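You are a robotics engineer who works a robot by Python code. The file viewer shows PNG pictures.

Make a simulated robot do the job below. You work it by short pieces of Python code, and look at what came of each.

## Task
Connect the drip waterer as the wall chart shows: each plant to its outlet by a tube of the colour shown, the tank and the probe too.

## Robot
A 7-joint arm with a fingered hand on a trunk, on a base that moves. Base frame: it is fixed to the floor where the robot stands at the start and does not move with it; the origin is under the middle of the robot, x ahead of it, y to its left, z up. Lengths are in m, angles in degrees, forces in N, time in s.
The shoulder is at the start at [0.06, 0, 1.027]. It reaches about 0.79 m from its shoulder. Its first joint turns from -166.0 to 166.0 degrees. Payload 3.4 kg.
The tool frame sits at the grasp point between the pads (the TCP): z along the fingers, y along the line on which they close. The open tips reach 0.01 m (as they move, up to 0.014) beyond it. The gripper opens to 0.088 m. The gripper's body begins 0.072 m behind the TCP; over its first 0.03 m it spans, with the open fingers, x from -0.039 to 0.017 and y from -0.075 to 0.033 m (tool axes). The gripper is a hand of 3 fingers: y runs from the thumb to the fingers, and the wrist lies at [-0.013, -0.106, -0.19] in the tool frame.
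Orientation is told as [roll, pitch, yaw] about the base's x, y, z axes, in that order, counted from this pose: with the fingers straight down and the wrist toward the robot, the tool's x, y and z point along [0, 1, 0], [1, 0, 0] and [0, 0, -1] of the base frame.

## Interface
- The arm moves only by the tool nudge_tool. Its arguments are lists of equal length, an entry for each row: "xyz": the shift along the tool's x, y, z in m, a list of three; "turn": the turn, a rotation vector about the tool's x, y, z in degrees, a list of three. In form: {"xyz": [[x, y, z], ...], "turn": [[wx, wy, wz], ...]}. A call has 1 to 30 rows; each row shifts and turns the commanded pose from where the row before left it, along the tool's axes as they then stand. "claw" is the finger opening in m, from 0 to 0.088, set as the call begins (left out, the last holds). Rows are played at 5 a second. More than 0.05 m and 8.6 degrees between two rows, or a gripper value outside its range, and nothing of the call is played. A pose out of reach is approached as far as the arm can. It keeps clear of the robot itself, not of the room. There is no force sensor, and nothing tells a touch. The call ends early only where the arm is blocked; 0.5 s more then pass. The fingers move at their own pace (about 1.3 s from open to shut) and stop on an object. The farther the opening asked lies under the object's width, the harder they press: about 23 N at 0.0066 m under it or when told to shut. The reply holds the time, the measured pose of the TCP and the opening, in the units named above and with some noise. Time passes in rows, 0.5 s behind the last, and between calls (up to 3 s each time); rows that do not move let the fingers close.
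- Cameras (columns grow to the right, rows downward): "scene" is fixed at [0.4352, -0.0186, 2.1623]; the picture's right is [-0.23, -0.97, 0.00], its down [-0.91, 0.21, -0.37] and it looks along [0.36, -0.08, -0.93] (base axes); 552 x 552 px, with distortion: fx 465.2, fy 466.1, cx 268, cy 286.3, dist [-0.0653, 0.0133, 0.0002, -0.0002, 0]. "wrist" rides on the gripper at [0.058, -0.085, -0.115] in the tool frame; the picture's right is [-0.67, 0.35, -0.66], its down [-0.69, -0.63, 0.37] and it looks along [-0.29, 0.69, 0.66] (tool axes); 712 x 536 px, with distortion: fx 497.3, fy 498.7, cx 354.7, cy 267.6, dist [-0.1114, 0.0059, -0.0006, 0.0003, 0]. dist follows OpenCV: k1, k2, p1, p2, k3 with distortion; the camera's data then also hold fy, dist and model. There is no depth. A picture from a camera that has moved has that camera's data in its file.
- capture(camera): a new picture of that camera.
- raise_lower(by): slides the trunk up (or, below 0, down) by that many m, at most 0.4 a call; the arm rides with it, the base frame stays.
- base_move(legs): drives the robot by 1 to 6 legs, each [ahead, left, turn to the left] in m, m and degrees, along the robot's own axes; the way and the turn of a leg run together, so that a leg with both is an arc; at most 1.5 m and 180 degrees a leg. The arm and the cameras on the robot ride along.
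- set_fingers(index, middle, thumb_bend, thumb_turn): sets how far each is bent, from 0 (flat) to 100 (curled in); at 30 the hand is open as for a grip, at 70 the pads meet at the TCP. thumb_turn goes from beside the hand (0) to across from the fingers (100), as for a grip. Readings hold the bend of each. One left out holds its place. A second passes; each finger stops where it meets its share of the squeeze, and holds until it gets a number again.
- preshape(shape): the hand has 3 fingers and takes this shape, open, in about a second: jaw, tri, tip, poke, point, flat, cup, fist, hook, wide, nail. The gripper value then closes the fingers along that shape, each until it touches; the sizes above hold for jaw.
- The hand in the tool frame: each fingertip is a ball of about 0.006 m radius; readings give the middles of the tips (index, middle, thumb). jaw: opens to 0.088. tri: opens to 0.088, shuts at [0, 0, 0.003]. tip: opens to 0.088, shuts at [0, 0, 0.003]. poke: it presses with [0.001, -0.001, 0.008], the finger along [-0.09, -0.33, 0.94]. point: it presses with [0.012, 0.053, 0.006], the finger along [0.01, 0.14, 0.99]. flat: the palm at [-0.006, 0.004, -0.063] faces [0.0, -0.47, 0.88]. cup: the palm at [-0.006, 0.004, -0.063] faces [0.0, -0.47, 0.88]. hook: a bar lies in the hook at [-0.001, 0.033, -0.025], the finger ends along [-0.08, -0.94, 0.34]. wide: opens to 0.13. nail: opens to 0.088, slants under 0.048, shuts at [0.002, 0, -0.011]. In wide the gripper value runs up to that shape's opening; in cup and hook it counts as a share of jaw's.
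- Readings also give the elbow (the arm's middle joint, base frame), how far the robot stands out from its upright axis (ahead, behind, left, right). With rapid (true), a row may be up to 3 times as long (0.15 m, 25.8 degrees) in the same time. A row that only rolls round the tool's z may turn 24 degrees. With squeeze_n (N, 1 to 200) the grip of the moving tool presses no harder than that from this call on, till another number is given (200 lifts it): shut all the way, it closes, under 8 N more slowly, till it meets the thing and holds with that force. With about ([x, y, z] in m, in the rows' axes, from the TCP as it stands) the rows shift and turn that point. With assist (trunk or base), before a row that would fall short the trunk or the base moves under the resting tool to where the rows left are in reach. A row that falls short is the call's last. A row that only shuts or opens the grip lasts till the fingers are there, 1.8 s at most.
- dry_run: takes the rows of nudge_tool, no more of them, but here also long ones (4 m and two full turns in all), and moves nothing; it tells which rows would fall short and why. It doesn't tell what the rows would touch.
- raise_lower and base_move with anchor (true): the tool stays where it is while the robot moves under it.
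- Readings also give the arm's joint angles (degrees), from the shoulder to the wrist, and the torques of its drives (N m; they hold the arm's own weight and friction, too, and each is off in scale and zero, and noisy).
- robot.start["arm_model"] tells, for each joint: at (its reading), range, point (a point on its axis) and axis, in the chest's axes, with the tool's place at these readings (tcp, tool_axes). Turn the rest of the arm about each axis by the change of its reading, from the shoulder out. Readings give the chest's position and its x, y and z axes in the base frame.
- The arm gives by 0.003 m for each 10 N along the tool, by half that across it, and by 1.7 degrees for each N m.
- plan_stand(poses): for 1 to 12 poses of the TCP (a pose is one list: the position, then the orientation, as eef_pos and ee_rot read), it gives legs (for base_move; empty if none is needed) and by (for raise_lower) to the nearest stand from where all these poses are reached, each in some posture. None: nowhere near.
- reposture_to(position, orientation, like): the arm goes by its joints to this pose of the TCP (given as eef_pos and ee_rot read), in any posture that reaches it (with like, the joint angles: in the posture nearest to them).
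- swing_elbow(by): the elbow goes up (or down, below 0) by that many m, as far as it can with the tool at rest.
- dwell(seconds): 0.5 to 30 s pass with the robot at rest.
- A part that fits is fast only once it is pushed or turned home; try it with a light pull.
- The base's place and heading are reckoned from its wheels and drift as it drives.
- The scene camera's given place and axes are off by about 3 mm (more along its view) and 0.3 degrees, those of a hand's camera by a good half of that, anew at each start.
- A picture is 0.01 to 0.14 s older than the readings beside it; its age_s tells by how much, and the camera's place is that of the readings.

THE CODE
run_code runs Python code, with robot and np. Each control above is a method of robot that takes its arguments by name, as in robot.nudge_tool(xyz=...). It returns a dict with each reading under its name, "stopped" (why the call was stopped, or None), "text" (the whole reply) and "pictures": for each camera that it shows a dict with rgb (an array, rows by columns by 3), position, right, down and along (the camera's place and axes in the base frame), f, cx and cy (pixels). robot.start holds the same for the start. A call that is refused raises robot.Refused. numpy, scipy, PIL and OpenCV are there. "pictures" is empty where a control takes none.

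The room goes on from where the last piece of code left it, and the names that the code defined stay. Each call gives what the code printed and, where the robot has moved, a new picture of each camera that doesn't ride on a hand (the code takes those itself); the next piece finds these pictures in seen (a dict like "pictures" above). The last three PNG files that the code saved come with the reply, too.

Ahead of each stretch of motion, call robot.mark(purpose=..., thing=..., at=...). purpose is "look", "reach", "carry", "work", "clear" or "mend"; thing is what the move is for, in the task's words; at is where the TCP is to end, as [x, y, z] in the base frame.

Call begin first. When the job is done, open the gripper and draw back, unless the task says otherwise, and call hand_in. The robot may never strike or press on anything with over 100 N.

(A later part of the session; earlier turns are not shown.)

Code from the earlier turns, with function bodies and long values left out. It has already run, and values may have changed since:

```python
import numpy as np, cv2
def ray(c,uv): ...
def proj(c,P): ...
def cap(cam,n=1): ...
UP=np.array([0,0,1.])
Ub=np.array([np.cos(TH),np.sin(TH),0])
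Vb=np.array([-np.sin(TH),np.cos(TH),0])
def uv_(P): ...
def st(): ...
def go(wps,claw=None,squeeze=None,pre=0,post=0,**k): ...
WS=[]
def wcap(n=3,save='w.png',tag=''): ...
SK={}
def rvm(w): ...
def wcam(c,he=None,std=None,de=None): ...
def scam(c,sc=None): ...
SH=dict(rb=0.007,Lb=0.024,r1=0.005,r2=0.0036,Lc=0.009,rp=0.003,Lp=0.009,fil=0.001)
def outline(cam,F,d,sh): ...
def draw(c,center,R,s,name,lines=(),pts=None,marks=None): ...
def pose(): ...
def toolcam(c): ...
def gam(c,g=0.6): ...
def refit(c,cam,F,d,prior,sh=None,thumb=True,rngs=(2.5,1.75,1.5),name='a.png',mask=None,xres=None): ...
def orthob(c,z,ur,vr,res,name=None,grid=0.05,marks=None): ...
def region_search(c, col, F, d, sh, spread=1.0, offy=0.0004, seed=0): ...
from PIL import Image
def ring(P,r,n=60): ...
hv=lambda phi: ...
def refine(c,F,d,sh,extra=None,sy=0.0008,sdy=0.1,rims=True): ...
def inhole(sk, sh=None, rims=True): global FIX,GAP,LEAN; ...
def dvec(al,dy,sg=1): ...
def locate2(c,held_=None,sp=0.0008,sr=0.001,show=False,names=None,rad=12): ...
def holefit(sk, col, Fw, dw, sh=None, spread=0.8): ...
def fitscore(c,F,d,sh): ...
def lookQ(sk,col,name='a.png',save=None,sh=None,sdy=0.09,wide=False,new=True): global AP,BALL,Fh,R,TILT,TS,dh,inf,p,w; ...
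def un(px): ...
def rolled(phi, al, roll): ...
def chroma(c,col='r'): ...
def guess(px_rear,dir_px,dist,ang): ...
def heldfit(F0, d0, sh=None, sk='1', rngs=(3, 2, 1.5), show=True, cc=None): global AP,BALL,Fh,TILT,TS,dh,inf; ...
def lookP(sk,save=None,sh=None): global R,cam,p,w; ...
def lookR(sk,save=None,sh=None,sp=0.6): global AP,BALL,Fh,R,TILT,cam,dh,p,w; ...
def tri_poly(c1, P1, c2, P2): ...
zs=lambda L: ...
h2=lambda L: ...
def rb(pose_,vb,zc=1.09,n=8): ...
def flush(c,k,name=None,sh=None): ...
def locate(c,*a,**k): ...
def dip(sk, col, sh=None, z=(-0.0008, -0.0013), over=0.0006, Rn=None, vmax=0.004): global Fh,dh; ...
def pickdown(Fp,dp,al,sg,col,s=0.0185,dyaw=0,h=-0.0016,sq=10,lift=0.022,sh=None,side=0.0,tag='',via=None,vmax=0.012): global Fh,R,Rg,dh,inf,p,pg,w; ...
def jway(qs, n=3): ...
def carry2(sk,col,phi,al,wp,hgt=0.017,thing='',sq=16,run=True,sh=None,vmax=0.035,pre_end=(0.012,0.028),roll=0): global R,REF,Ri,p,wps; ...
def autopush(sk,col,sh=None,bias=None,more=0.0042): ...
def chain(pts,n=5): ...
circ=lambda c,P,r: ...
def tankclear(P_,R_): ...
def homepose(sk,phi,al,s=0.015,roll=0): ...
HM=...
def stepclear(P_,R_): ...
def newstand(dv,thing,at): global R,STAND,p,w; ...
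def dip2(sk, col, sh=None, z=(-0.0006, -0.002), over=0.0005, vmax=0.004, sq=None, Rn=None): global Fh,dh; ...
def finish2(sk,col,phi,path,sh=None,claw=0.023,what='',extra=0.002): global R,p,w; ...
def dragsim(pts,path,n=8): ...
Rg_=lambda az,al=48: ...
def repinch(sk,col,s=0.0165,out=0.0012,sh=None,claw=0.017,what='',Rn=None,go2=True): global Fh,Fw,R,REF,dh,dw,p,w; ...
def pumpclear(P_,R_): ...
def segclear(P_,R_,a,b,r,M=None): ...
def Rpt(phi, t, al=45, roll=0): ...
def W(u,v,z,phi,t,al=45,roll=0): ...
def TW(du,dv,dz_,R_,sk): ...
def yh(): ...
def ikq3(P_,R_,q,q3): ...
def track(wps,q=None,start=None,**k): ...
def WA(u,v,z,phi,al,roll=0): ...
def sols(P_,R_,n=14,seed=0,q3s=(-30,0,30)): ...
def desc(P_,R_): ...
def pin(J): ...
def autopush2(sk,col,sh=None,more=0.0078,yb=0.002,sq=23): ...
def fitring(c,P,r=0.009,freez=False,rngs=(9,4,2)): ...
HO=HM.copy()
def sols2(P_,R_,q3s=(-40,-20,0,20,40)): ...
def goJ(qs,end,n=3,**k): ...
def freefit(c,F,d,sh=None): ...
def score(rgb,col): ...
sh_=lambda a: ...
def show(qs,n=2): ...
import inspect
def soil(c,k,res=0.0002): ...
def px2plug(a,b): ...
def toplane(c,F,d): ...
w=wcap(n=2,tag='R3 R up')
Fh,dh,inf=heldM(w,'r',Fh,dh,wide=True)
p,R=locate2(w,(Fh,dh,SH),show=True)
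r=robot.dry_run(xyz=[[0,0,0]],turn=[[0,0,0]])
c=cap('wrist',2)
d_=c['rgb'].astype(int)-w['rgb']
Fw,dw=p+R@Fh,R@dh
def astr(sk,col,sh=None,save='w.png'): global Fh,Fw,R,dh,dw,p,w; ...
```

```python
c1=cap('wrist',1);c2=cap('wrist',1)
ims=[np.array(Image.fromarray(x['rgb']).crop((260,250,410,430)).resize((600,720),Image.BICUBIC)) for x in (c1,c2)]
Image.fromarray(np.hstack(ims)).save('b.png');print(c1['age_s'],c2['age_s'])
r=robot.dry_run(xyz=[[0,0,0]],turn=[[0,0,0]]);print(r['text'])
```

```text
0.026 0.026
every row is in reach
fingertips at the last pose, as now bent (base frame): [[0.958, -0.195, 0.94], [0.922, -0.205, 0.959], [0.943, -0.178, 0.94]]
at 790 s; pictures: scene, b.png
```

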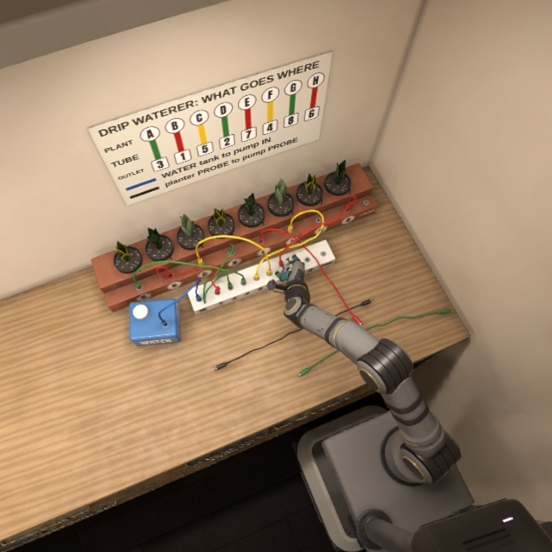

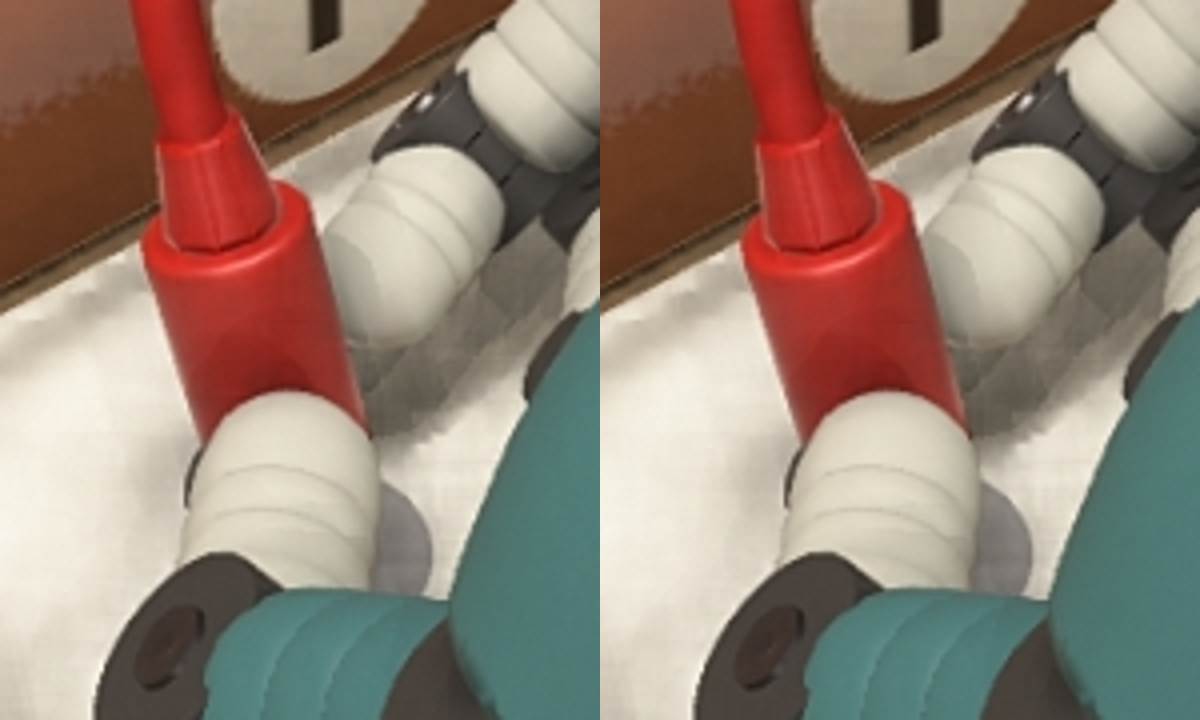

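```python
w=wcap(n=3,tag='6 astride',save='w.png')
p0_,R0_=pose();tb=np.array([[0.958,-0.195,0.94],[0.943,-0.178,0.94]]);print((tb-p0_)@R0_*1e3)
w['tips'][0]=[0.0033,0.0092,-0.0103];w['tips'][2]=[0.0022,-0.0135,-0.012]
d0=dvec(27,-0.17,-1);mid=(w['tips'][0]+w['tips'][2])/2;F0_=mid+np.array([d0[2],0,-d0[0]])*0.007+d0*0.0115
Fh,dh=F0_,d0;lookQ('6','r',new=False,wide=False);inhole('6')
for t_ in w['tips'][[0,2]]:
    v_=t_-Fh;s_=v_@dh;n_=v_-dh*s_;print('  s %.1f dist %.1f'%(s_*1e3,np.linalg.norm(n_)*1e3),'h,y',np.round([(R@n_)@np.cross(UP,yh())*1e3,(R@n_)@yh()*1e3],1))
```

```text
[[  2.4493  10.6042 -12.5484]
 [  2.5334 -11.9705 -14.641 ]]
held al 29.0 dy -0.157 s -10.2 out 5.5 n 56 med 0.16 scores [52, 44, 43, 41, 41, -2] x idx 3.3 thumb 2.2
   sd [0.2 0.2 0.3] tip-sock [-1.   0.6 -0.8] ball [-0.3  0.8  1.9] tilt [-15.9  -2.5] axis at pinch [ 4.2  1.5 17.7] t 789.9
   in hole: gap 7.3 lean [14.7  3. ] fix [-5.3 -1.1] {'n': 58, 'med': 0.19, 'dl': np.float64(-0.11)}
  s -12.1 dist 11.5 h,y [-4.8 10.4]
  s -8.4 dist 13.6 h,y [ -5.9 -11.9]
at 790 s; pictures: w.png, a.png
```

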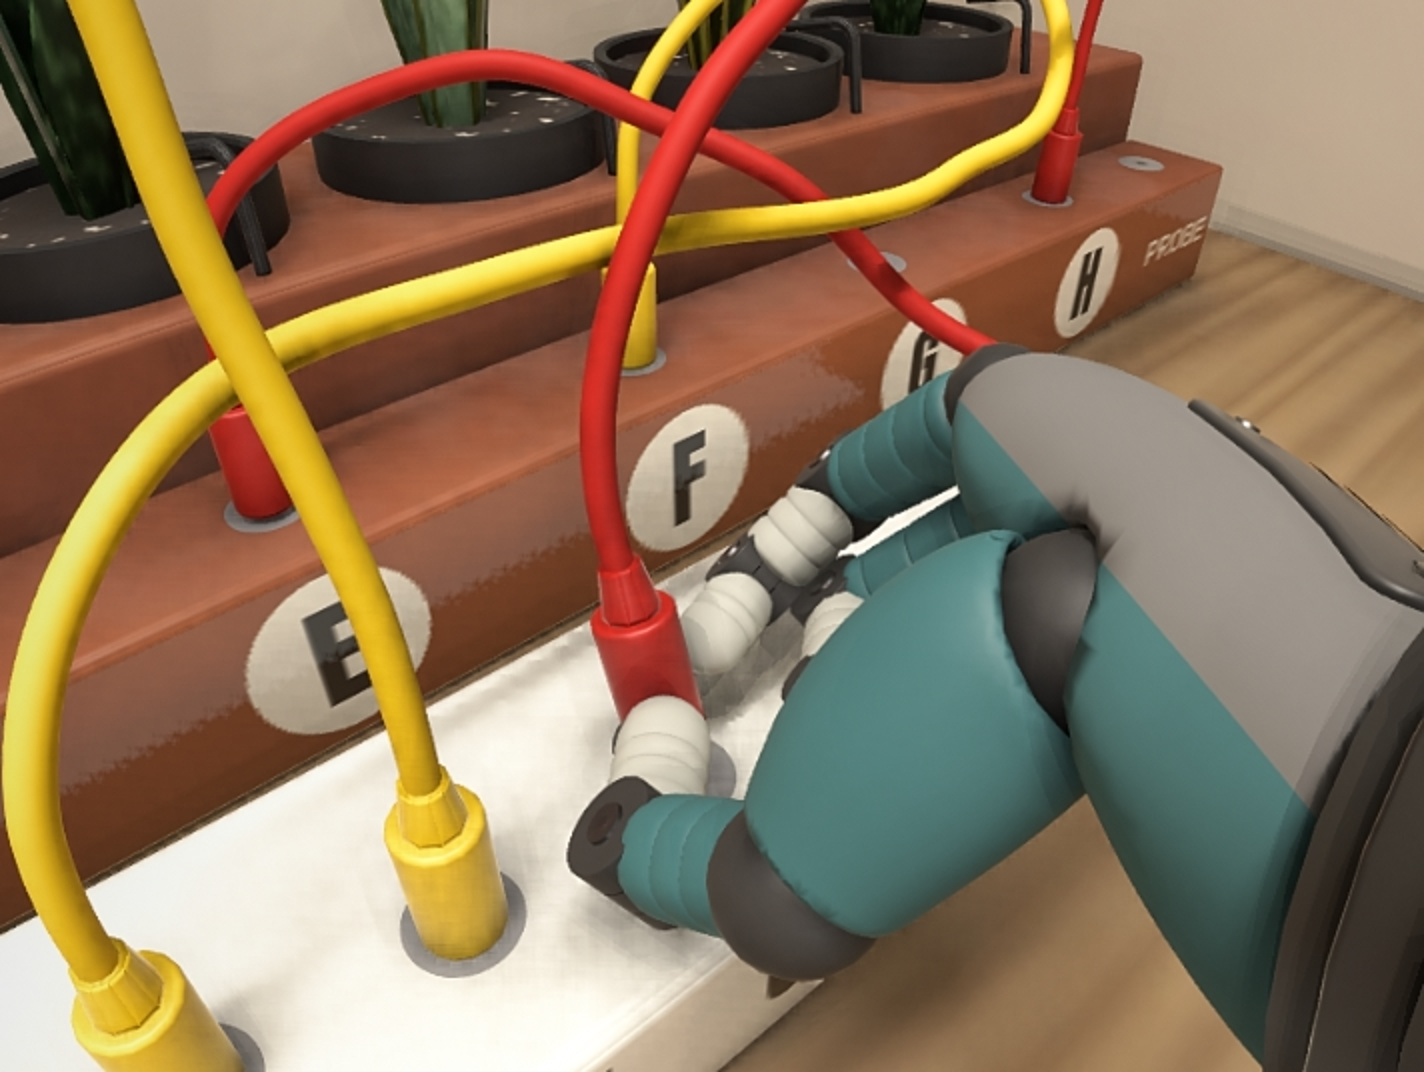

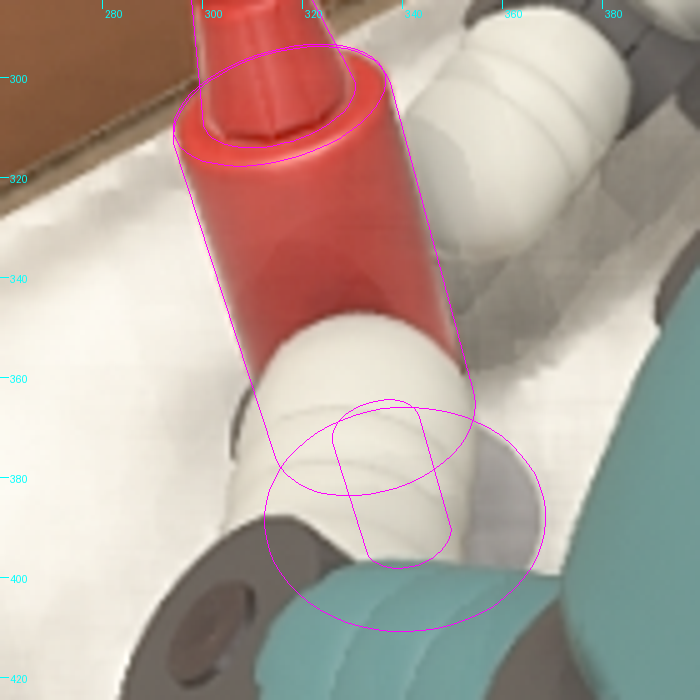

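```python
def free(sk,col,sh=None):
    lookQ(sk,col,save='w.png',sh=sh);inhole(sk,sh)
    for t_ in w['tips'][[0,2]]:
        v_=t_-Fh;s_=v_@dh;n_=v_-dh*s_;print('  s %.1f dist %.1f'%(s_*1e3,np.linalg.norm(n_)*1e3),'h,y',np.round([(R@n_)@np.cross(UP,yh())*1e3,(R@n_)@yh()*1e3],1))
h=hv(28)
go([(p+yh()*0.0005-UP*0.002-h*0.0005,R),(p+yh()*0.0003-UP*0.0032-h*0.003,R)],start=(p,R),vmax=0.002,post=2);st()
G=Fh+dh*inf['s'];dh=dvec(35,-0.14,-1);Fh=G-dh*inf['s'];free('6','r')
```

```text
t 792.0 uvz [ 0.9089 -0.3452  0.927 ] rpy [45.7, -3.9, -52.3] gap 0.0085 q [-16.7, 43.4, 0.6, 94.7, 71.8, -32.7, 8.3] elb [ 0.5034 -0.3788  1.2543]
   tips [[0.0033, 0.0075, -0.0102], [-0.0074, -0.0019, -0.0488], [0.0034, -0.0106, -0.0125]] bend [74.0, 100.0, 50.0, 100.0] tq [1.12, -12.03, -0.29, -3.93, -0.24, -0.35, 0.0]
held al 33.3 dy -0.217 s -7.7 out 6.8 n 65 med 0.19 scores [57, 55, 55, 54, 54, -8] x idx 3.3 thumb 3.4
   sd [0.2 0.2 0.2] tip-sock [-0.8  0.3 -0.6] ball [-0.2  0.2  2.1] tilt [-13.7   2.6] axis at pinch [ 3.1 -0.4 15.6] t 792.0
   in hole: gap 7.6 lean [13.1 -2.5] fix [-4.2  0.8] {'n': 68, 'med': 0.15, 'dl': np.float64(-0.08)}
  s -9.0 dist 10.4 h,y [-6.2  8.3]
  s -6.4 dist 12.3 h,y [-7.3 -9.5]
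at 792 s; pictures: scene, w.png, a.png
```

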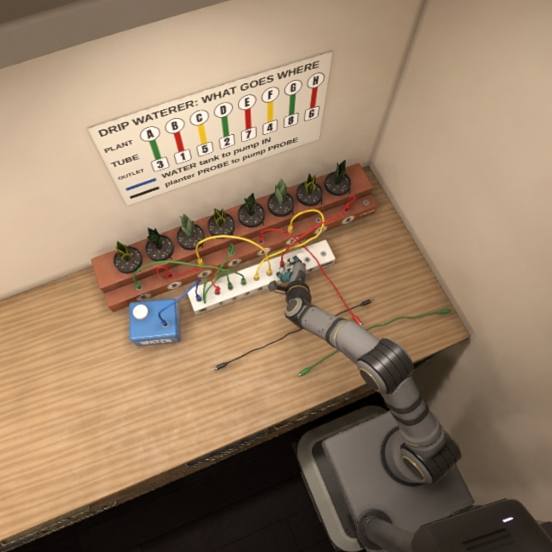

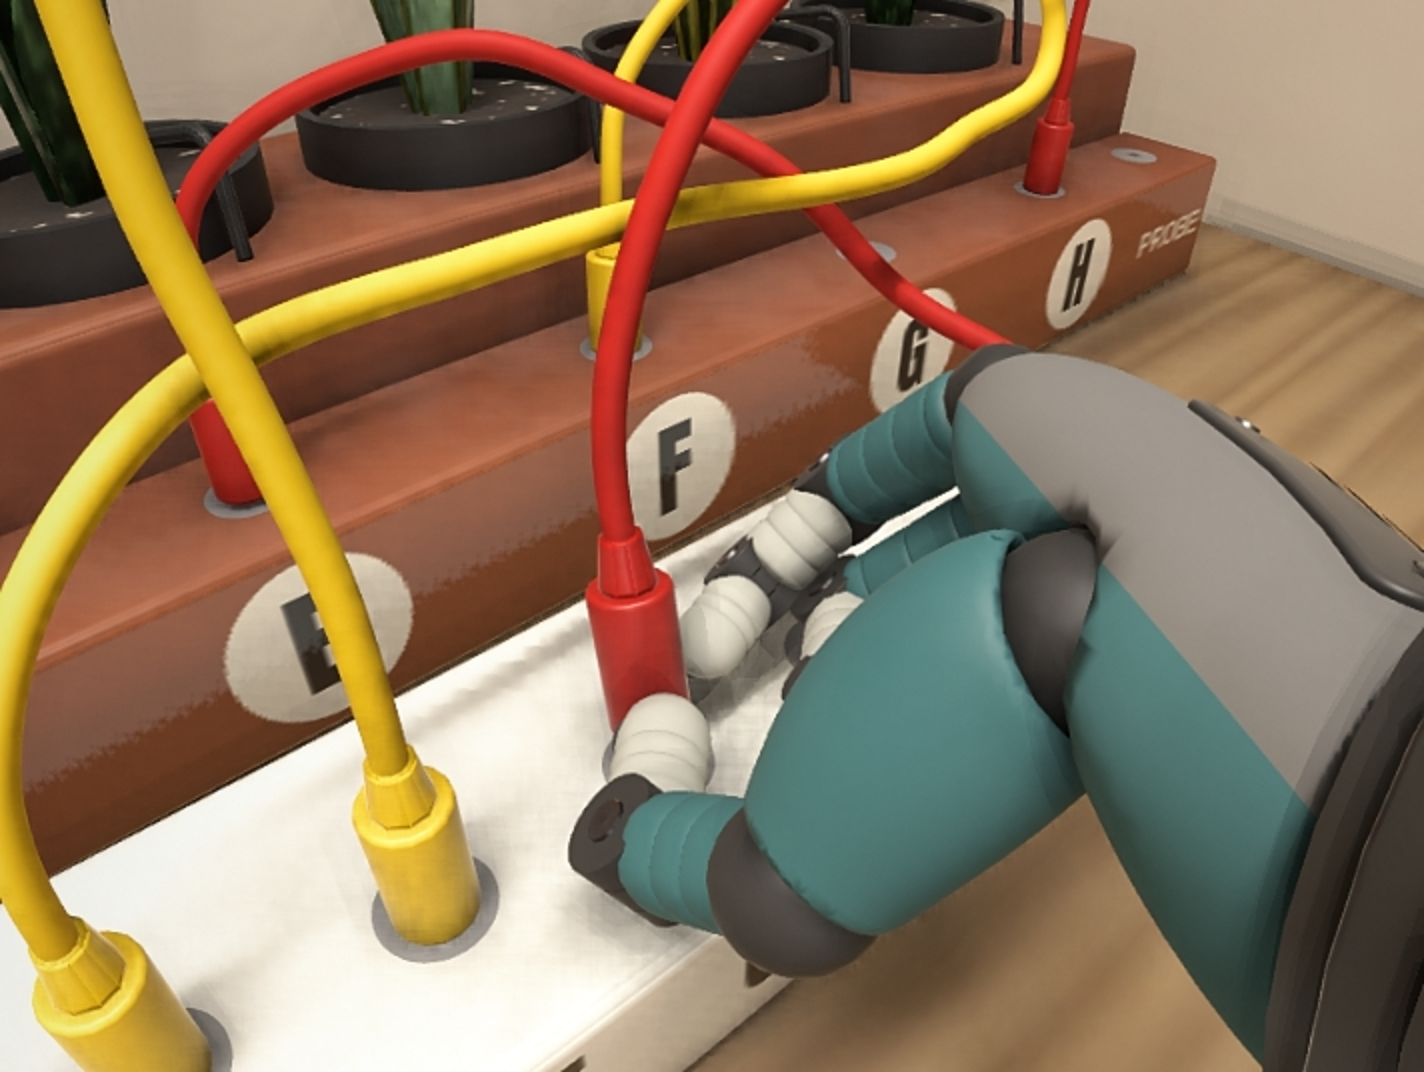

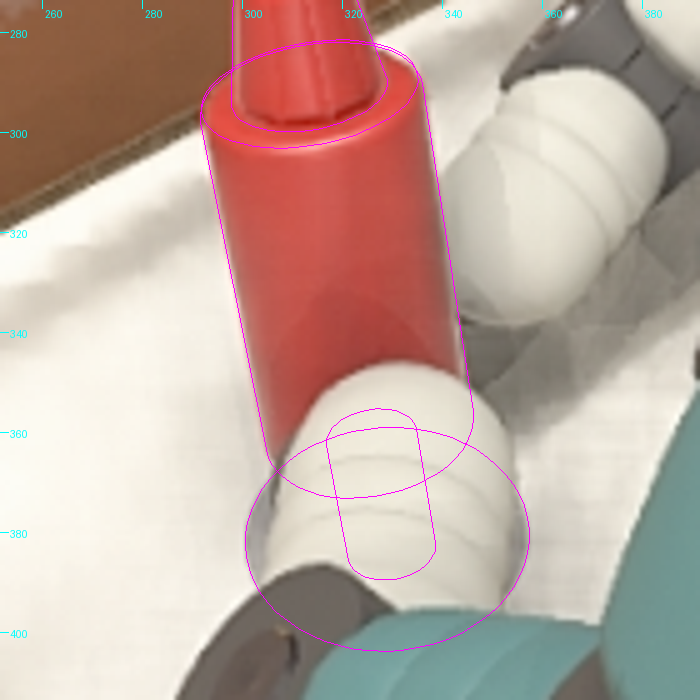

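```python
Fw,dw=p+R@Fh,R@dh;h=hv(28)
go([(p+h*0.0058-yh()*0.0008,R)],start=(p,R),vmax=0.002,claw=0.014,pre=1,post=2);st()
p_,R_=pose();off=p_-(LASTP if False else p_)
Fh=Fh-R.T@(h*0.0058-yh()*0.0008);free('6','r')
```

```text
t 794.0 uvz [ 0.913  -0.3411  0.9268] rpy [45.7, -3.9, -52.3] gap 0.014 q [-16.9, 44.3, 0.8, 93.1, 73.2, -32.8, 6.8] elb [ 0.5088 -0.3772  1.2512]
   tips [[0.0033, 0.014, -0.0103], [-0.0065, -0.0029, -0.0452], [0.0028, -0.0134, -0.0117]] bend [72.0, 97.0, 50.0, 100.0] tq [1.27, -12.33, -0.49, -4.28, -0.26, -0.35, -0.01]
held al 57.2 dy -0.532 s -9.1 out -5.1 n 38 med 0.15 scores [24, 21, 20, 6, 4, -17] x idx 3.3 thumb 2.8
   sd [0.2 0.2 0.3] tip-sock [-3.5  5.1 -0.5] ball [-3.3  3.7  1.9] tilt [-3.4 30.5] axis at pinch [-2.4 -4.1 15.1] t 794.0
   in hole: gap 7.9 lean [ -4.  -19.7] fix [1.4 6.9] {'n': 48, 'med': 0.12, 'dl': np.float64(-0.1)}
  s -16.0 dist 13.2 h,y [7.8 9.9]
  s -2.2 dist 13.4 h,y [  3.8 -10.9]
at 794 s; pictures: scene, w.png, a.png
```

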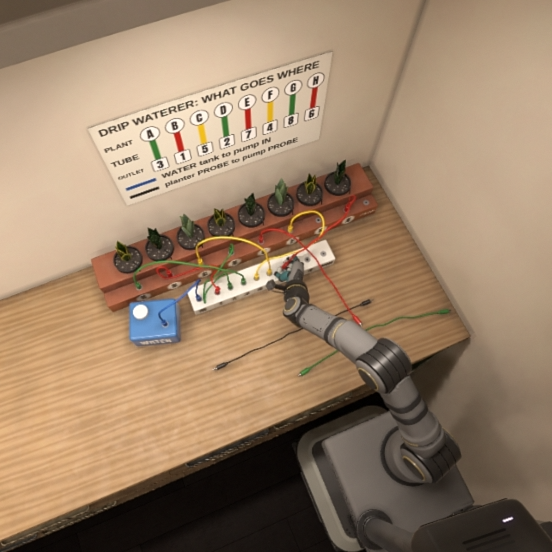

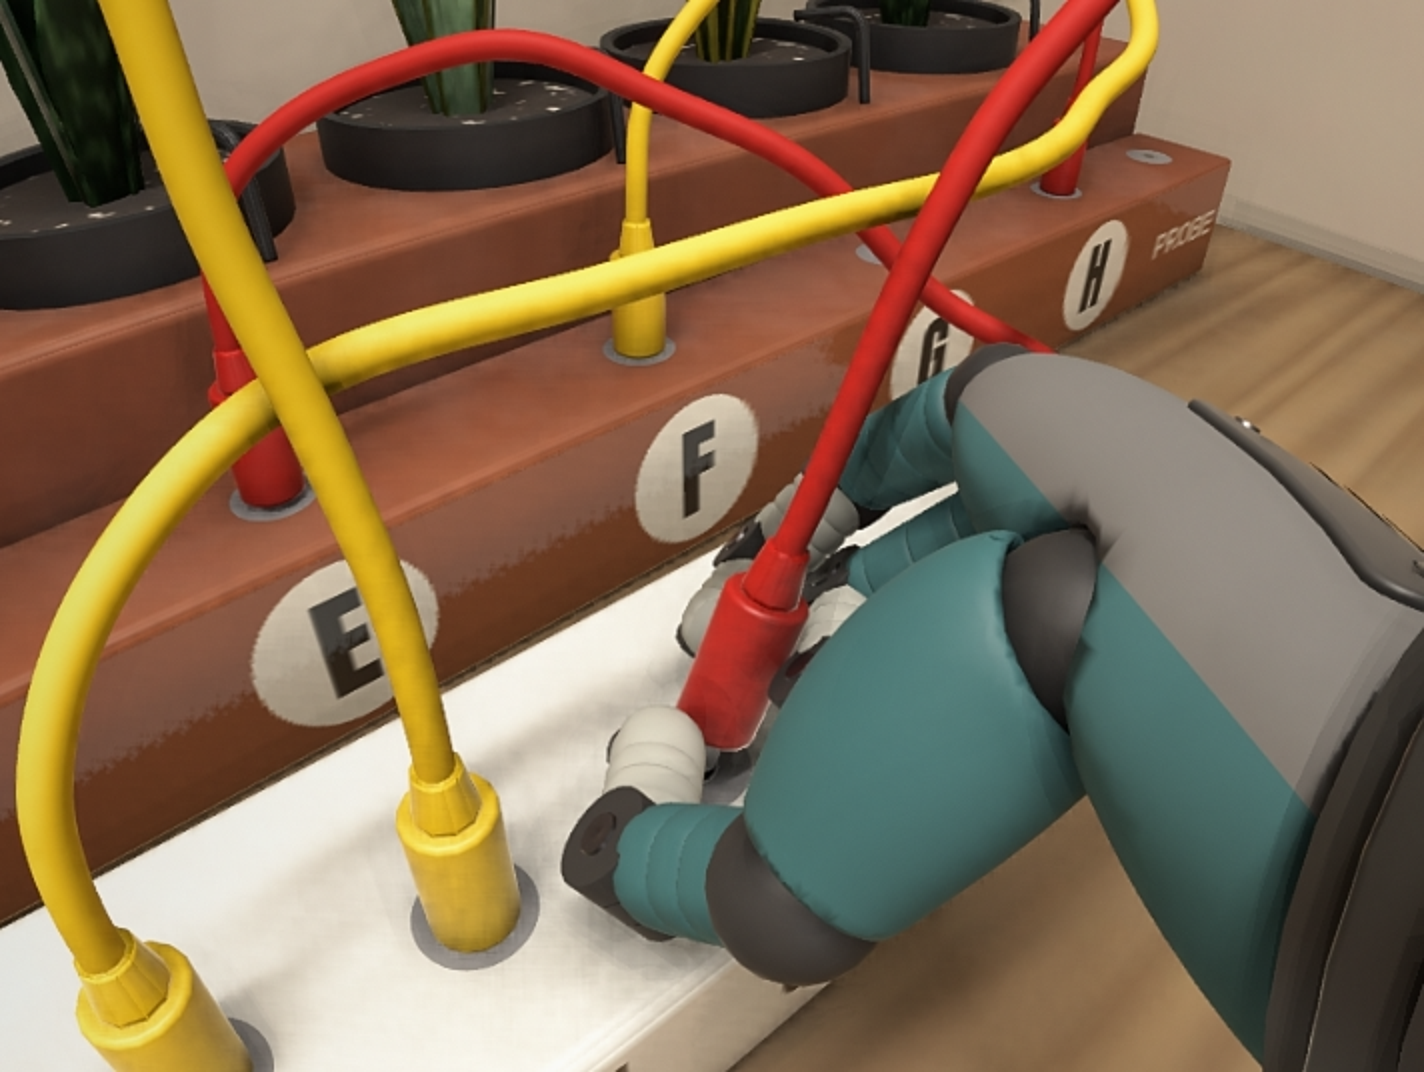

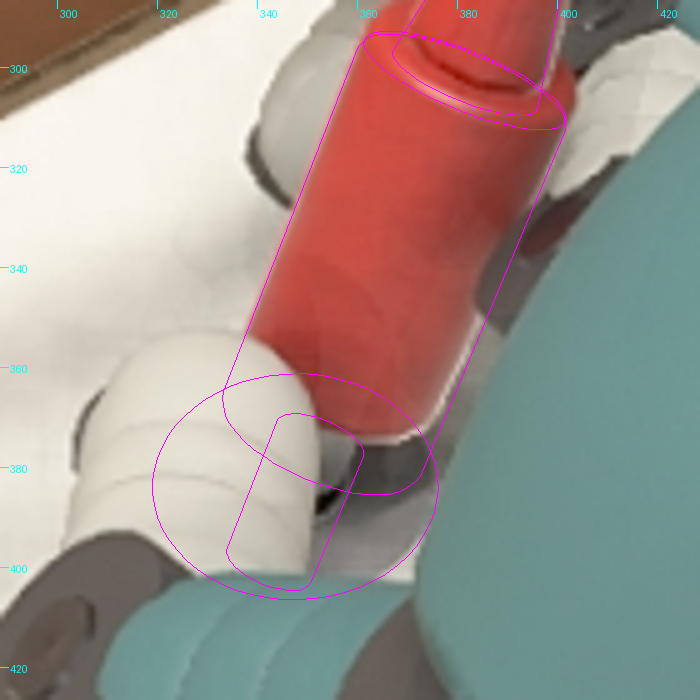

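```python
w=wcap(n=3,tag='6 astride',save=None);p,R=locate2(w,(Fh,dh,SH),show=True);cam=wcam(w,de=w['de']);tc=toolcam(w)
def fromhole(px,zb=0.001,L=0.0305):
    o=cam['position'];r_=ray(cam,np.array([px],float))[0];r_/=np.linalg.norm(r_);B_=SK['6']+UP*zb
    b=(B_-o)@r_;c_=(B_-o)@(B_-o)-L*L;return [(B_-(o+r_*t))/L for t in (b-np.sqrt(b*b-c_),b+np.sqrt(b*b-c_))],B_
ds,B_=fromhole((384,298));print([np.degrees(np.arcsin(-uv_(d)[:2])).round() for d in ds])
d=ds[0];F=B_-d*0.0062
Fh,dh=R.T@(F-p),R.T@d
for it in range(2): Fh,dh,i2=refit(w,tc,Fh,dh,lambda F,d:np.zeros(0),rngs=(3,2,1.5),name=None)
print(i2);Fw,dw=p+R@Fh,R@dh
print('ball',uv_(Fw+dw*0.0062-SK['6'])*1e3,'lean',np.degrees(np.arcsin(-uv_(dw)[:2])))
draw(gam(w,0.7),(365,335),70,6,'a.png',list(outline(tc,Fh,dh,SH))+[proj(cam,ring(SK['6'],0.009)),proj(cam,ring(SK['6'],0.0032))])
for t_ in w['tips']:
    v_=t_-Fh;s_=v_@dh;n_=v_-dh*s_;print('  s %.1f dist %.1f'%(s_*1e3,np.linalg.norm(n_)*1e3),'h,y,z',np.round([(R@n_)@hv(28)*1e3,(R@n_)@yh()*1e3,(R@n_)[2]*1e3],1))
print(np.round(HM*1e3,1))
```

```text
de [-0.47 -0.01 -0.3   0.18 -0.1   1.12] sd [0.19 0.16 0.25] [] {'E': (25, 0.12), 'F': (33, 0.13), '4': (9, 0.2), '5': (19, 0.23)} {'El': [-0.3, -0.4], 'Es0': [0.4, 0.0], 'Fl': [-0.2, -0.5], 'Hl': [0.3, -0.5]}
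[array([ -1., -26.]), array([ 21., -57.])]
{'n': 62, 'med': 0.18, 'sd': array([0.26, 0.45, 0.49, 1.82, 1.65]), 'im': <PIL.Image.Image image mode=RGB size=656x656 at 0x7F7B2278AE90>}
ball [ 0.3332 -1.288   0.7432] lean [ -1.0314 -24.7378]
  s -13.4 dist 10.2 h,y,z [ 6.9  7.4 -1.3]
  s -28.5 dist 27.0 h,y,z [-21.7 -16.1   1.3]
  s -2.7 dist 18.0 h,y,z [  3.2 -16.2   7.2]
[[   2.   -15.   -11.     6. ]
 [   2.   -20.   -12.2    6.4]
 [   2.   -25.   -13.5    6.8]
 [   2.   -30.   -14.8    7.1]
 [   2.   -35.   -16.     7.5]
 [   2.   -35.   -16.     7.5]
 [   1.5  -36.   -21.5    8.1]
 [   1.   -37.   -27.     8.8]
 [   0.5  -38.   -32.5    9.4]
 [   0.   -39.   -38.    10. ]
 [   0.   -39.   -38.    10. ]
 [  -1.   -36.2  -43.    11. ]
 [  -2.   -33.5  -48.    12. ]
 [  -3.   -30.8  -53.    13. ]
 [  -4.   -28.   -58.    14. ]
 [  -4.   -28.   -58.    14. ]
 [  -4.5  -29.2  -66.    14.5]
 [  -5.   -30.5  -74.    15. ]
 [  -5.5  -31.8  -82.    15.5]
 [  -6.   -33.   -90.    16. ]
 [   3.    14.   -10.5    6. ]
 [   3.    16.5  -12.1    6.2]
 [   3.    19.   -13.8    6.5]
 [   3.    21.5  -15.4    6.8]
 [   3.    24.   -17.     7. ]
 [   3.    24.   -17.     7. ]
 [   3.5   27.5  -20.     7.2]
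 [   4.    31.   -23.     7.5]
 [   4.5   34.5  -26.     7.8]
 [   5.    38.   -29.     8. ]
 [   5.    38.   -29.     8. ]
 [   5.8   35.   -37.3    8.8]
 [   6.5   32.   -45.5    9.5]
 [   7.2   29.   -53.8   10.2]
 [   8.    26.   -62.    11. ]
 [  -8.    -3.   -43.     6. ]
 [  -8.    -0.8  -39.     6.2]
 [  -8.     1.5  -35.     6.5]
 [  -8.     3.8  -31.     6.8]
 [  -8.     6.   -27.     7. ]
 [  -8.     6.   -27.     7. ]
 [  -8.8   11.   -27.8    7.2]
 [  -9.5   16.   -28.5    7.5]
 [ -10.2   21.   -29.2    7.8]
 [ -11.    26.   -30.     8. ]
 [ -11.    26.   -30.     8. ]
 [ -11.5   25.5  -38.     8.8]
 [ -12.    25.   -46.     9.5]
 [ -12.5   24.5  -54.    10.2]
 [ -13.    24.   -62.    11. ]
 [ -11.    18.   -68.    13. ]
 [ -11.     6.   -78.5   13.5]
 [ -11.    -6.   -89.    14. ]
 [ -11.   -18.   -99.5   14.5]
 [ -11.   -30.  -110.    15. ]
 [   5.    18.   -68.    13. ]
 [   4.5    6.   -78.5   13.5]
 [   4.    -6.   -89.    14. ]
 [   3.5  -18.   -99.5   14.5]
 [   3.   -30.  -110.    15. ]
 [ -11.     0.   -65.    13. ]
 [ -11.   -12.5  -73.3   13.2]
 [ -11.   -25.   -81.5   13.5]
 [ -11.   -37.5  -89.8   13.8]
 [ -11.   -50.   -98.    14. ]
 [  16.9  -48.9 -116.1    6. ]
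 [  15.5  -42.  -121.3    6. ]
 [  11.5  -35.8 -126.     6. ]
 [   5.3  -30.8 -129.7    6. ]
 [  -2.5  -27.6 -132.     6. ]
 [ -11.1  -26.4 -132.7    6. ]
 [ -19.7  -27.4 -131.8    6. ]
 [ -27.5  -30.4 -129.2    6. ]
 [ -33.7  -35.2 -125.3    6. ]
 [ -37.7  -41.4 -120.5    6. ]
 [ -39.1  -48.2 -115.2    6. ]
 [ -37.8  -55.  -109.9    6. ]
 [ -33.8  -61.3 -105.2    6. ]
 [ -27.6  -66.3 -101.5    6. ]
 [ -19.8  -69.5  -99.2    6. ]
 [ -11.2  -70.7  -98.5    6. ]
 [  -2.5  -69.8  -99.5    6. ]
 [   5.3  -66.7 -102.     6. ]
 [  11.5  -61.9 -105.9    6. ]
 [  15.5  -55.8 -110.7    6. ]
 [  16.7  -55.6 -124.8    6. ]
 [  15.3  -48.8 -130.     6. ]
 [  11.3  -42.5 -134.7    6. ]
 [   5.1  -37.6 -138.4    6. ]
 [  -2.7  -34.3 -140.7    6. ]
 [ -11.3  -33.1 -141.4    6. ]
 [ -20.   -34.1 -140.5    6. ]
 [ -27.8  -37.1 -137.9    6. ]
 [ -34.   -42.  -134.     6. ]
 [ -37.9  -48.1 -129.2    6. ]
 [ -39.3  -54.9 -123.9    6. ]
 [ -38.   -61.8 -118.6    6. ]
 [ -34.   -68.  -113.9    6. ]
 [ -27.8  -73.  -110.2    6. ]
 [ -20.   -76.2 -107.9    6. ]
 [ -11.4  -77.4 -107.2    6. ]
 [  -2.8  -76.5 -108.2    6. ]
 [   5.1  -73.4 -110.7    6. ]
 [  11.3  -68.6 -114.6    6. ]
 [  15.3  -62.5 -119.4    6. ]
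 [  16.4  -63.6 -135.     6. ]
 [  15.   -56.7 -140.3    6. ]
 [  11.1  -50.5 -145.     6. ]
 [   4.9  -45.5 -148.7    6. ]
 [  -2.9  -42.3 -151.     6. ]
 [ -11.6  -41.1 -151.7    6. ]
 [ -20.2  -42.  -150.7    6. ]
 [ -28.   -45.1 -148.2    6. ]
 [ -34.2  -49.9 -144.3    6. ]
 [ -38.2  -56.  -139.5    6. ]
 [ -39.6  -62.8 -134.2    6. ]
 [ -38.2  -69.7 -128.9    6. ]
 [ -34.3  -75.9 -124.2    6. ]
 [ -28.1  -80.9 -120.5    6. ]
 [ -20.3  -84.2 -118.2    6. ]
 [ -11.7  -85.4 -117.5    6. ]
 [  -3.   -84.4 -118.5    6. ]
 [   4.8  -81.4 -121.     6. ]
 [  11.   -76.6 -124.9    6. ]
 [  15.   -70.5 -129.7    6. ]
 [  16.   -75.8 -150.9    6. ]
 [  14.6  -68.9 -156.1    6. ]
 [  10.7  -62.7 -160.8    6. ]
 [   4.5  -57.7 -164.5    6. ]
 [  -3.3  -54.5 -166.8    6. ]
 [ -12.   -53.3 -167.5    6. ]
 [ -20.6  -54.3 -166.6    6. ]
 [ -28.4  -57.3 -164.     6. ]
 [ -34.6  -62.1 -160.1    6. ]
 [ -38.6  -68.2 -155.3    6. ]
 [ -40.   -75.1 -150.     6. ]
 [ -38.6  -81.9 -144.8    6. ]
 [ -34.7  -88.2 -140.     6. ]
 [ -28.5  -93.1 -136.4    6. ]
 [ -20.7  -96.4 -134.     6. ]
 [ -12.1  -97.6 -133.3    6. ]
 [  -3.4  -96.6 -134.3    6. ]
 [   4.4  -93.6 -136.8    6. ]
 [  10.6  -88.8 -140.7    6. ]
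 [  14.6  -82.7 -145.5    6. ]
 [ -13.  -106.  -190.    42. ]
 [ -12.4  -87.7 -166.3   34. ]
 [  58.   -90.  -121.    14. ]
 [  58.   -89.  -123.     5. ]
 [  48.2  -80.3 -122.9    5. ]
 [  38.4  -71.5 -122.9    5. ]
 [  28.5  -62.8 -122.8    5. ]
 [  18.7  -54.1 -122.7    5. ]]
at 794 s; pictures: a.png
```

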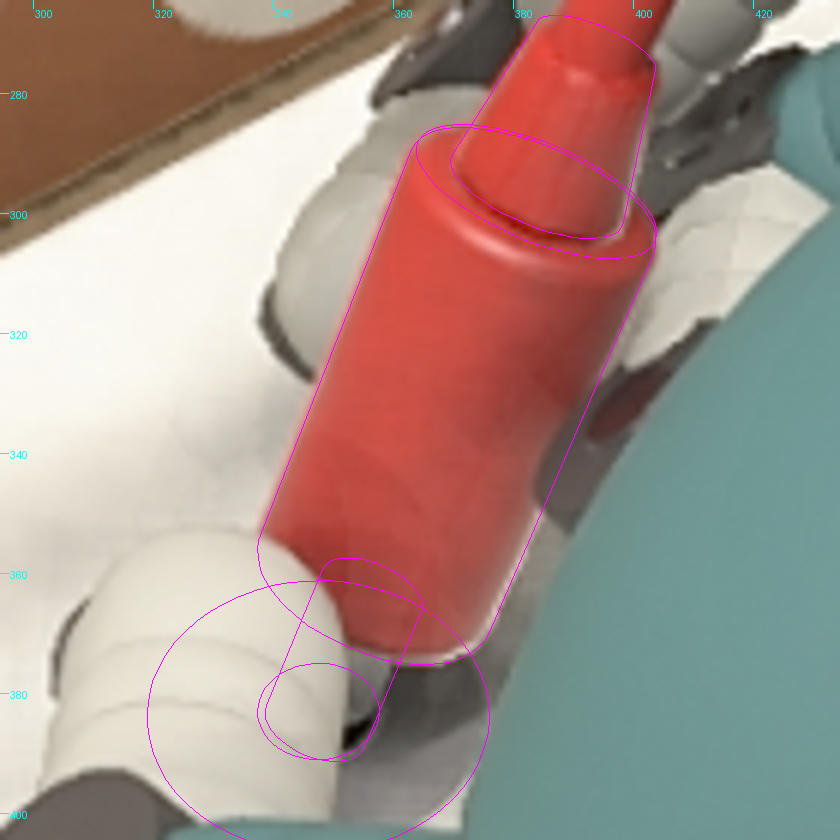

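```python
h=hv(28)
go([(p-h*0.003+yh()*0.0015+UP*0.0035,R),(p-h*0.0068+UP*0.003,R)],start=(p,R),vmax=0.002,post=2);st()
def tied(sk,col,leans,sh=None,zb=0.001):
    global w,p,R,Fh,dh,Fw,dw,inf
    sh=sh or SH;w=wcap(n=2,tag=sk+' astride',save='w.png');p,R=locate2(w);cam=wcam(w,de=w['de']);tc=toolcam(w);B_=SK[sk]+UP*zb;out=[];lb=sh['Lp']-sh['rp']
    for a,b in leans:
        d=-(UP+Ub*np.tan(np.radians(a))+Vb*np.tan(np.radians(b)));d/=np.linalg.norm(d);F1,d1=R.T@(B_-d*lb-p),R.T@d
        try:
            pri=lambda F,d:(p+R@(F+d*lb)-B_)/np.array([0.0006,0.0006,0.0012])
            F1,d1=region_search(w,col,F1,d1,sh,0.5)
            F1,d1,i1=refit(w,tc,F1,d1,pri,rngs=(3,2),sh=sh,name=None);F1,d1,i1=refine(w,F1,d1,sh,pri,sy=0.02,sdy=1.0);out.append((fitscore(w,F1,d1,sh),F1,d1,i1))
        except Exception as e: print(e)
    out.sort(key=lambda a:-a[0]);sc,Fh,dh,inf=out[0];Fw,dw=p+R@Fh,R@dh
    mid=(w['tips'][0]+w['tips'][2])/2;inf['s']=(mid-Fh)@dh;inf['e']=(Fh+dh*inf['s']-mid)@np.array([dh[2],0,-dh[0]])
    print([int(o[0]) for o in out],'ball',(uv_(Fw+dw*lb-SK[sk])*1e3).round(1),'lean',np.degrees(np.arcsin(-uv_(dw)[:2])).round(1),'s %.1f out %.1f'%(inf['s']*1e3,inf['e']*1e3))
    for t_ in w['tips'][[0,2]]:
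        v_=t_-Fh;s_=v_@dh;n_=v_-dh*s_;print('  s %.1f dist %.1f'%(s_*1e3,np.linalg.norm(n_)*1e3),'h,y',np.round([(R@n_)@np.cross(UP,yh())*1e3,(R@n_)@yh()*1e3],1))
    draw(gam(w,0.7),proj(tc,Fh-dh*0.008),70,5,'a.png',list(outline(tc,Fh,dh,sh))+[proj(cam,ring(SK[sk],0.009))])
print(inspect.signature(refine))
tied('6','r',[(-5,-15),(0,-8),(-10,-10),(5,-15),(-10,-20)])
```

```text
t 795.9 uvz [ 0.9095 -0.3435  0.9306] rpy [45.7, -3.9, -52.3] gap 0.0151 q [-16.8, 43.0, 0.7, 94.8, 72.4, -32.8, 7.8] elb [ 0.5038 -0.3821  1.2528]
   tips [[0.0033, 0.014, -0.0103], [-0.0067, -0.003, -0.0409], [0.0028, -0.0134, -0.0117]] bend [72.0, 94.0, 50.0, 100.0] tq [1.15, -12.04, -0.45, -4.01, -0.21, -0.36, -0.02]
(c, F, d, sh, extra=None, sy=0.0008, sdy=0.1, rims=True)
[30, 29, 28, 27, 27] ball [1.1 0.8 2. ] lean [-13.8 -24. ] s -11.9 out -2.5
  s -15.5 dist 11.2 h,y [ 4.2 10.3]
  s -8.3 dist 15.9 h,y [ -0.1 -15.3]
at 796 s; pictures: scene, w.png, a.png
```

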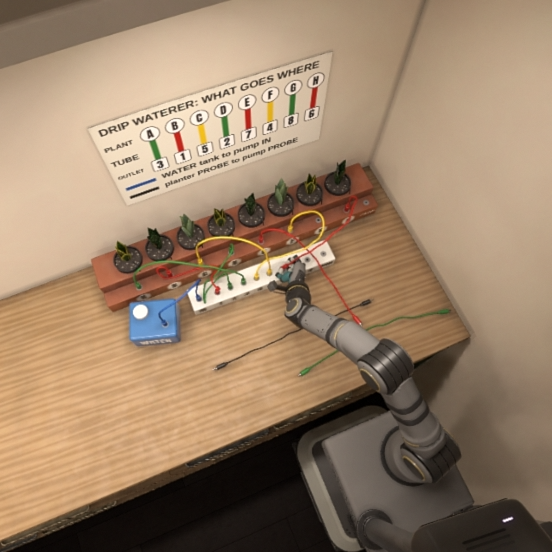

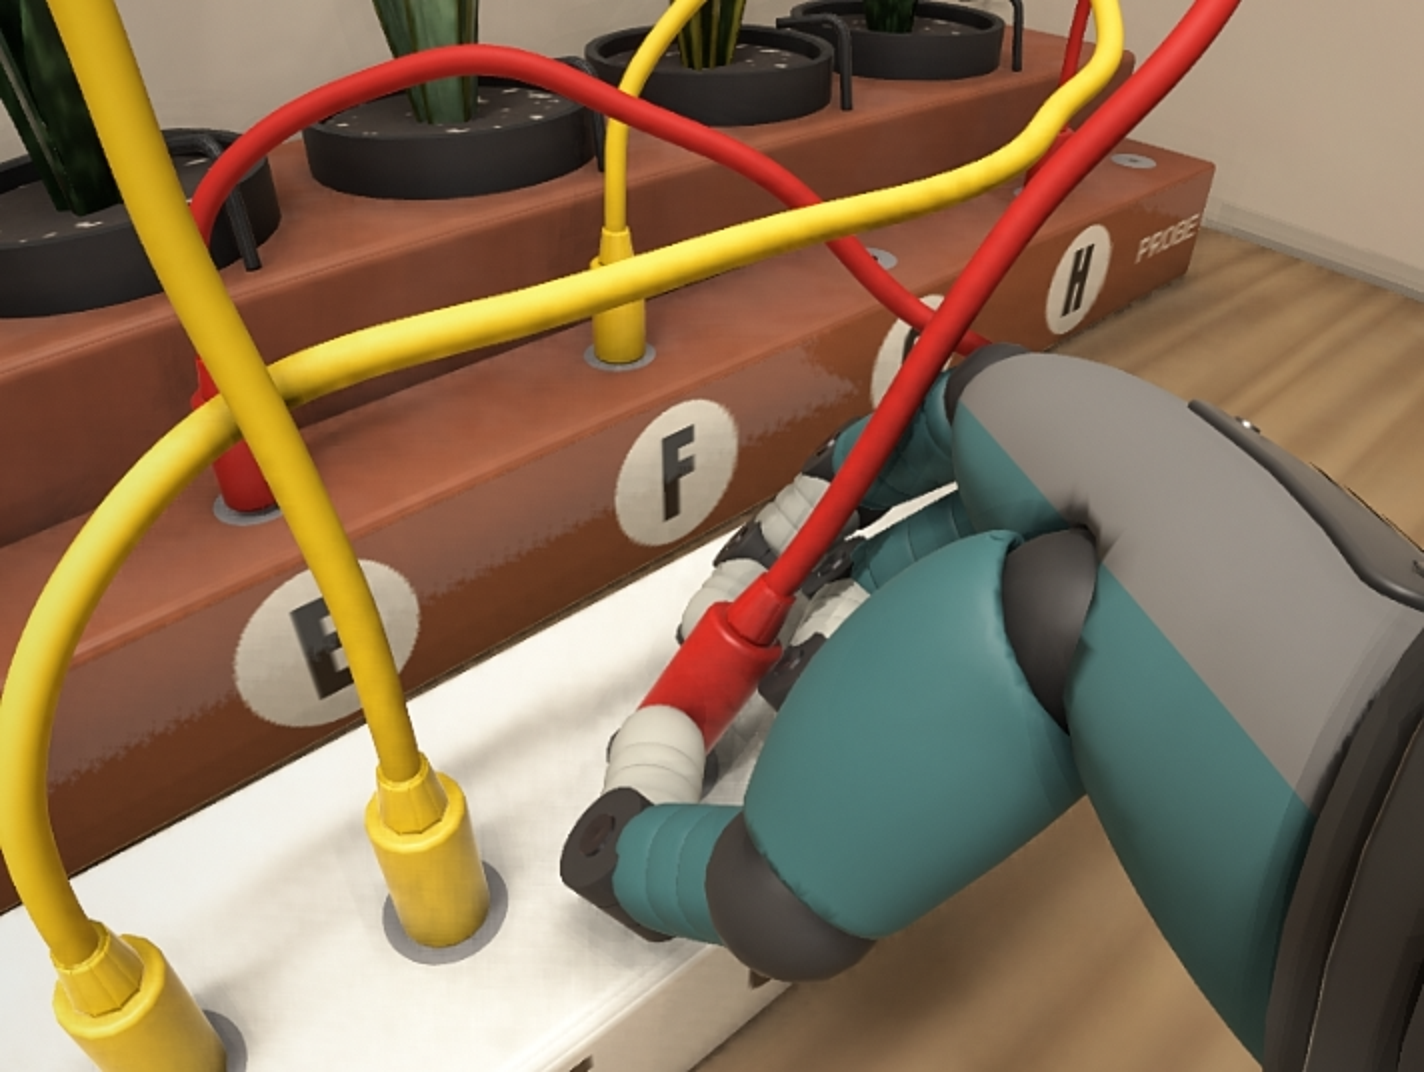

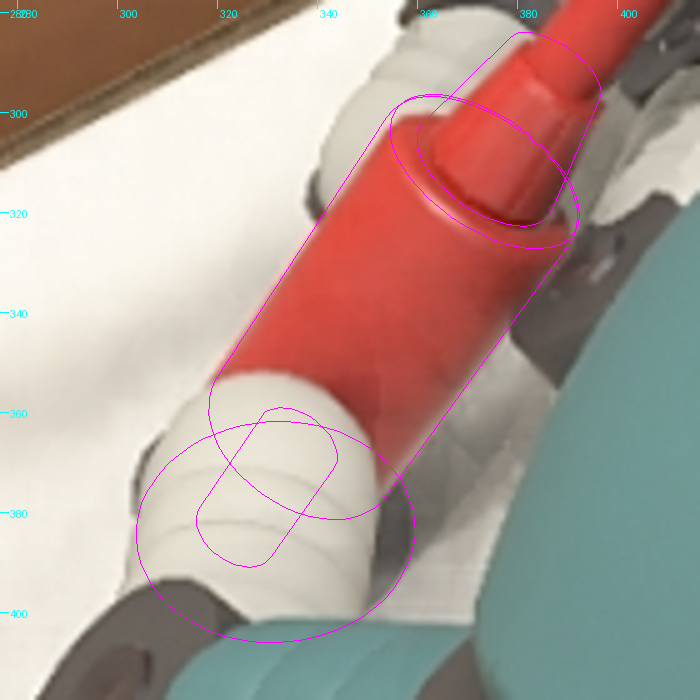

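```python
h=hv(28);y=yh();B_=SK['6']+UP*0.001
def swing(a,left,down):
    M_=rvm(np.cross(UP,h)*np.radians(a));return (B_+M_@(p-B_)-y*left-UP*down,M_@R)
wps=[swing(8,0.001,0.0003),swing(16,0.002,0.0008),swing(23,0.003,0.0018)]
T_=track(wps,start=(p,R),vmax=0.004,wmax=4);print(T_[::2].round().astype(int))
for P_,R_ in wps:
    print(desc(P_,R_),'plug5',segclear(P_,R_,(0.9075,-0.3023,0.92),(0.9075,-0.3023,0.952),0.0065,HO),'tube5',segclear(P_,R_,(0.9075,-0.3023,0.952),(0.915,-0.295,1.06),0.003,HO),'tips',[np.round(uv_(P_+R_@t_-SK['6'])*1e3,1).tolist() for t_ in w['tips'][[0,2]]])
S=scam(cap('scene',4));orthob(S,1.0,(0.78,1.08),(-0.5,-0.2),0.0004,'o.png')
```

```text
[[-17  43   1  94  75 -32   4   0]
 [-16  44   3  90  90 -33 -15   0]
 [-14  45   7  83 103 -38 -34   0]
 [-12  48  11  77 111 -45 -48   0]]
pos [ 0.905 -0.343  0.939] phi 29 roll 4 plugdown 68 cam [ 0.844 -0.272  1.05 ] tank 0.263 pump 0.012 plug5 0.0105 tube5 0.0169 tips [[6.3, -13.0, 20.1], [-7.9, 10.5, 19.2]]
pos [ 0.907 -0.341  0.939] phi 29 roll 4 plugdown 73 cam [ 0.86  -0.262  1.051] tank 0.251 pump 0.012 plug5 0.0078 tube5 0.0146 tips [[8.2, -10.8, 19.5], [-6.1, 12.6, 18.8]]
pos [ 0.909 -0.339  0.937] phi 30 roll 3 plugdown 76 cam [ 0.873 -0.254  1.05 ] tank 0.239 pump 0.011 plug5 0.0055 tube5 0.013 tips [[9.8, -8.8, 18.1], [-4.6, 14.5, 17.6]]
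at 796 s; pictures: o.png
```

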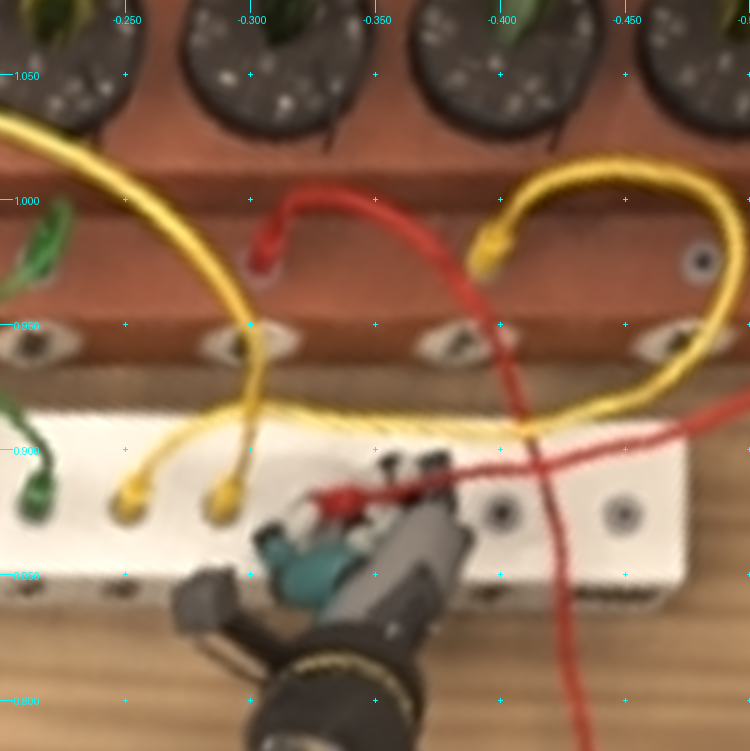

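```python
go(wps,start=(p,R),vmax=0.004,wmax=4,post=1);st()
tied('6','r',[(0,-6),(3,-10),(-5,-10),(5,0),(-8,-15)])
```

```text
t 798.1 uvz [ 0.9098 -0.3395  0.9257] rpy [22.7, -3.4, -50.9] gap 0.0153 q [-11.1, 48.8, 12.0, 75.6, 111.4, -46.4, -50.0] elb [ 0.522  -0.3887  1.2312]
   tips [[0.0021, 0.0137, -0.0113], [-0.0067, -0.003, -0.0409], [0.0015, -0.0137, -0.0123]] bend [72.0, 94.0, 50.0, 100.0] tq [1.57, -12.52, 0.52, -4.9, -0.27, -0.05, -0.04]
[42, 40, 37, 37, 35] ball [2.2 0.9 0.7] lean [-0. -6.] s -10.8 out 0.1
  s -12.5 dist 10.4 h,y [ 0.5 10.3]
  s -9.2 dist 16.8 h,y [ -0.7 -16.8]
at 798 s; pictures: scene, w.png, a.png
```

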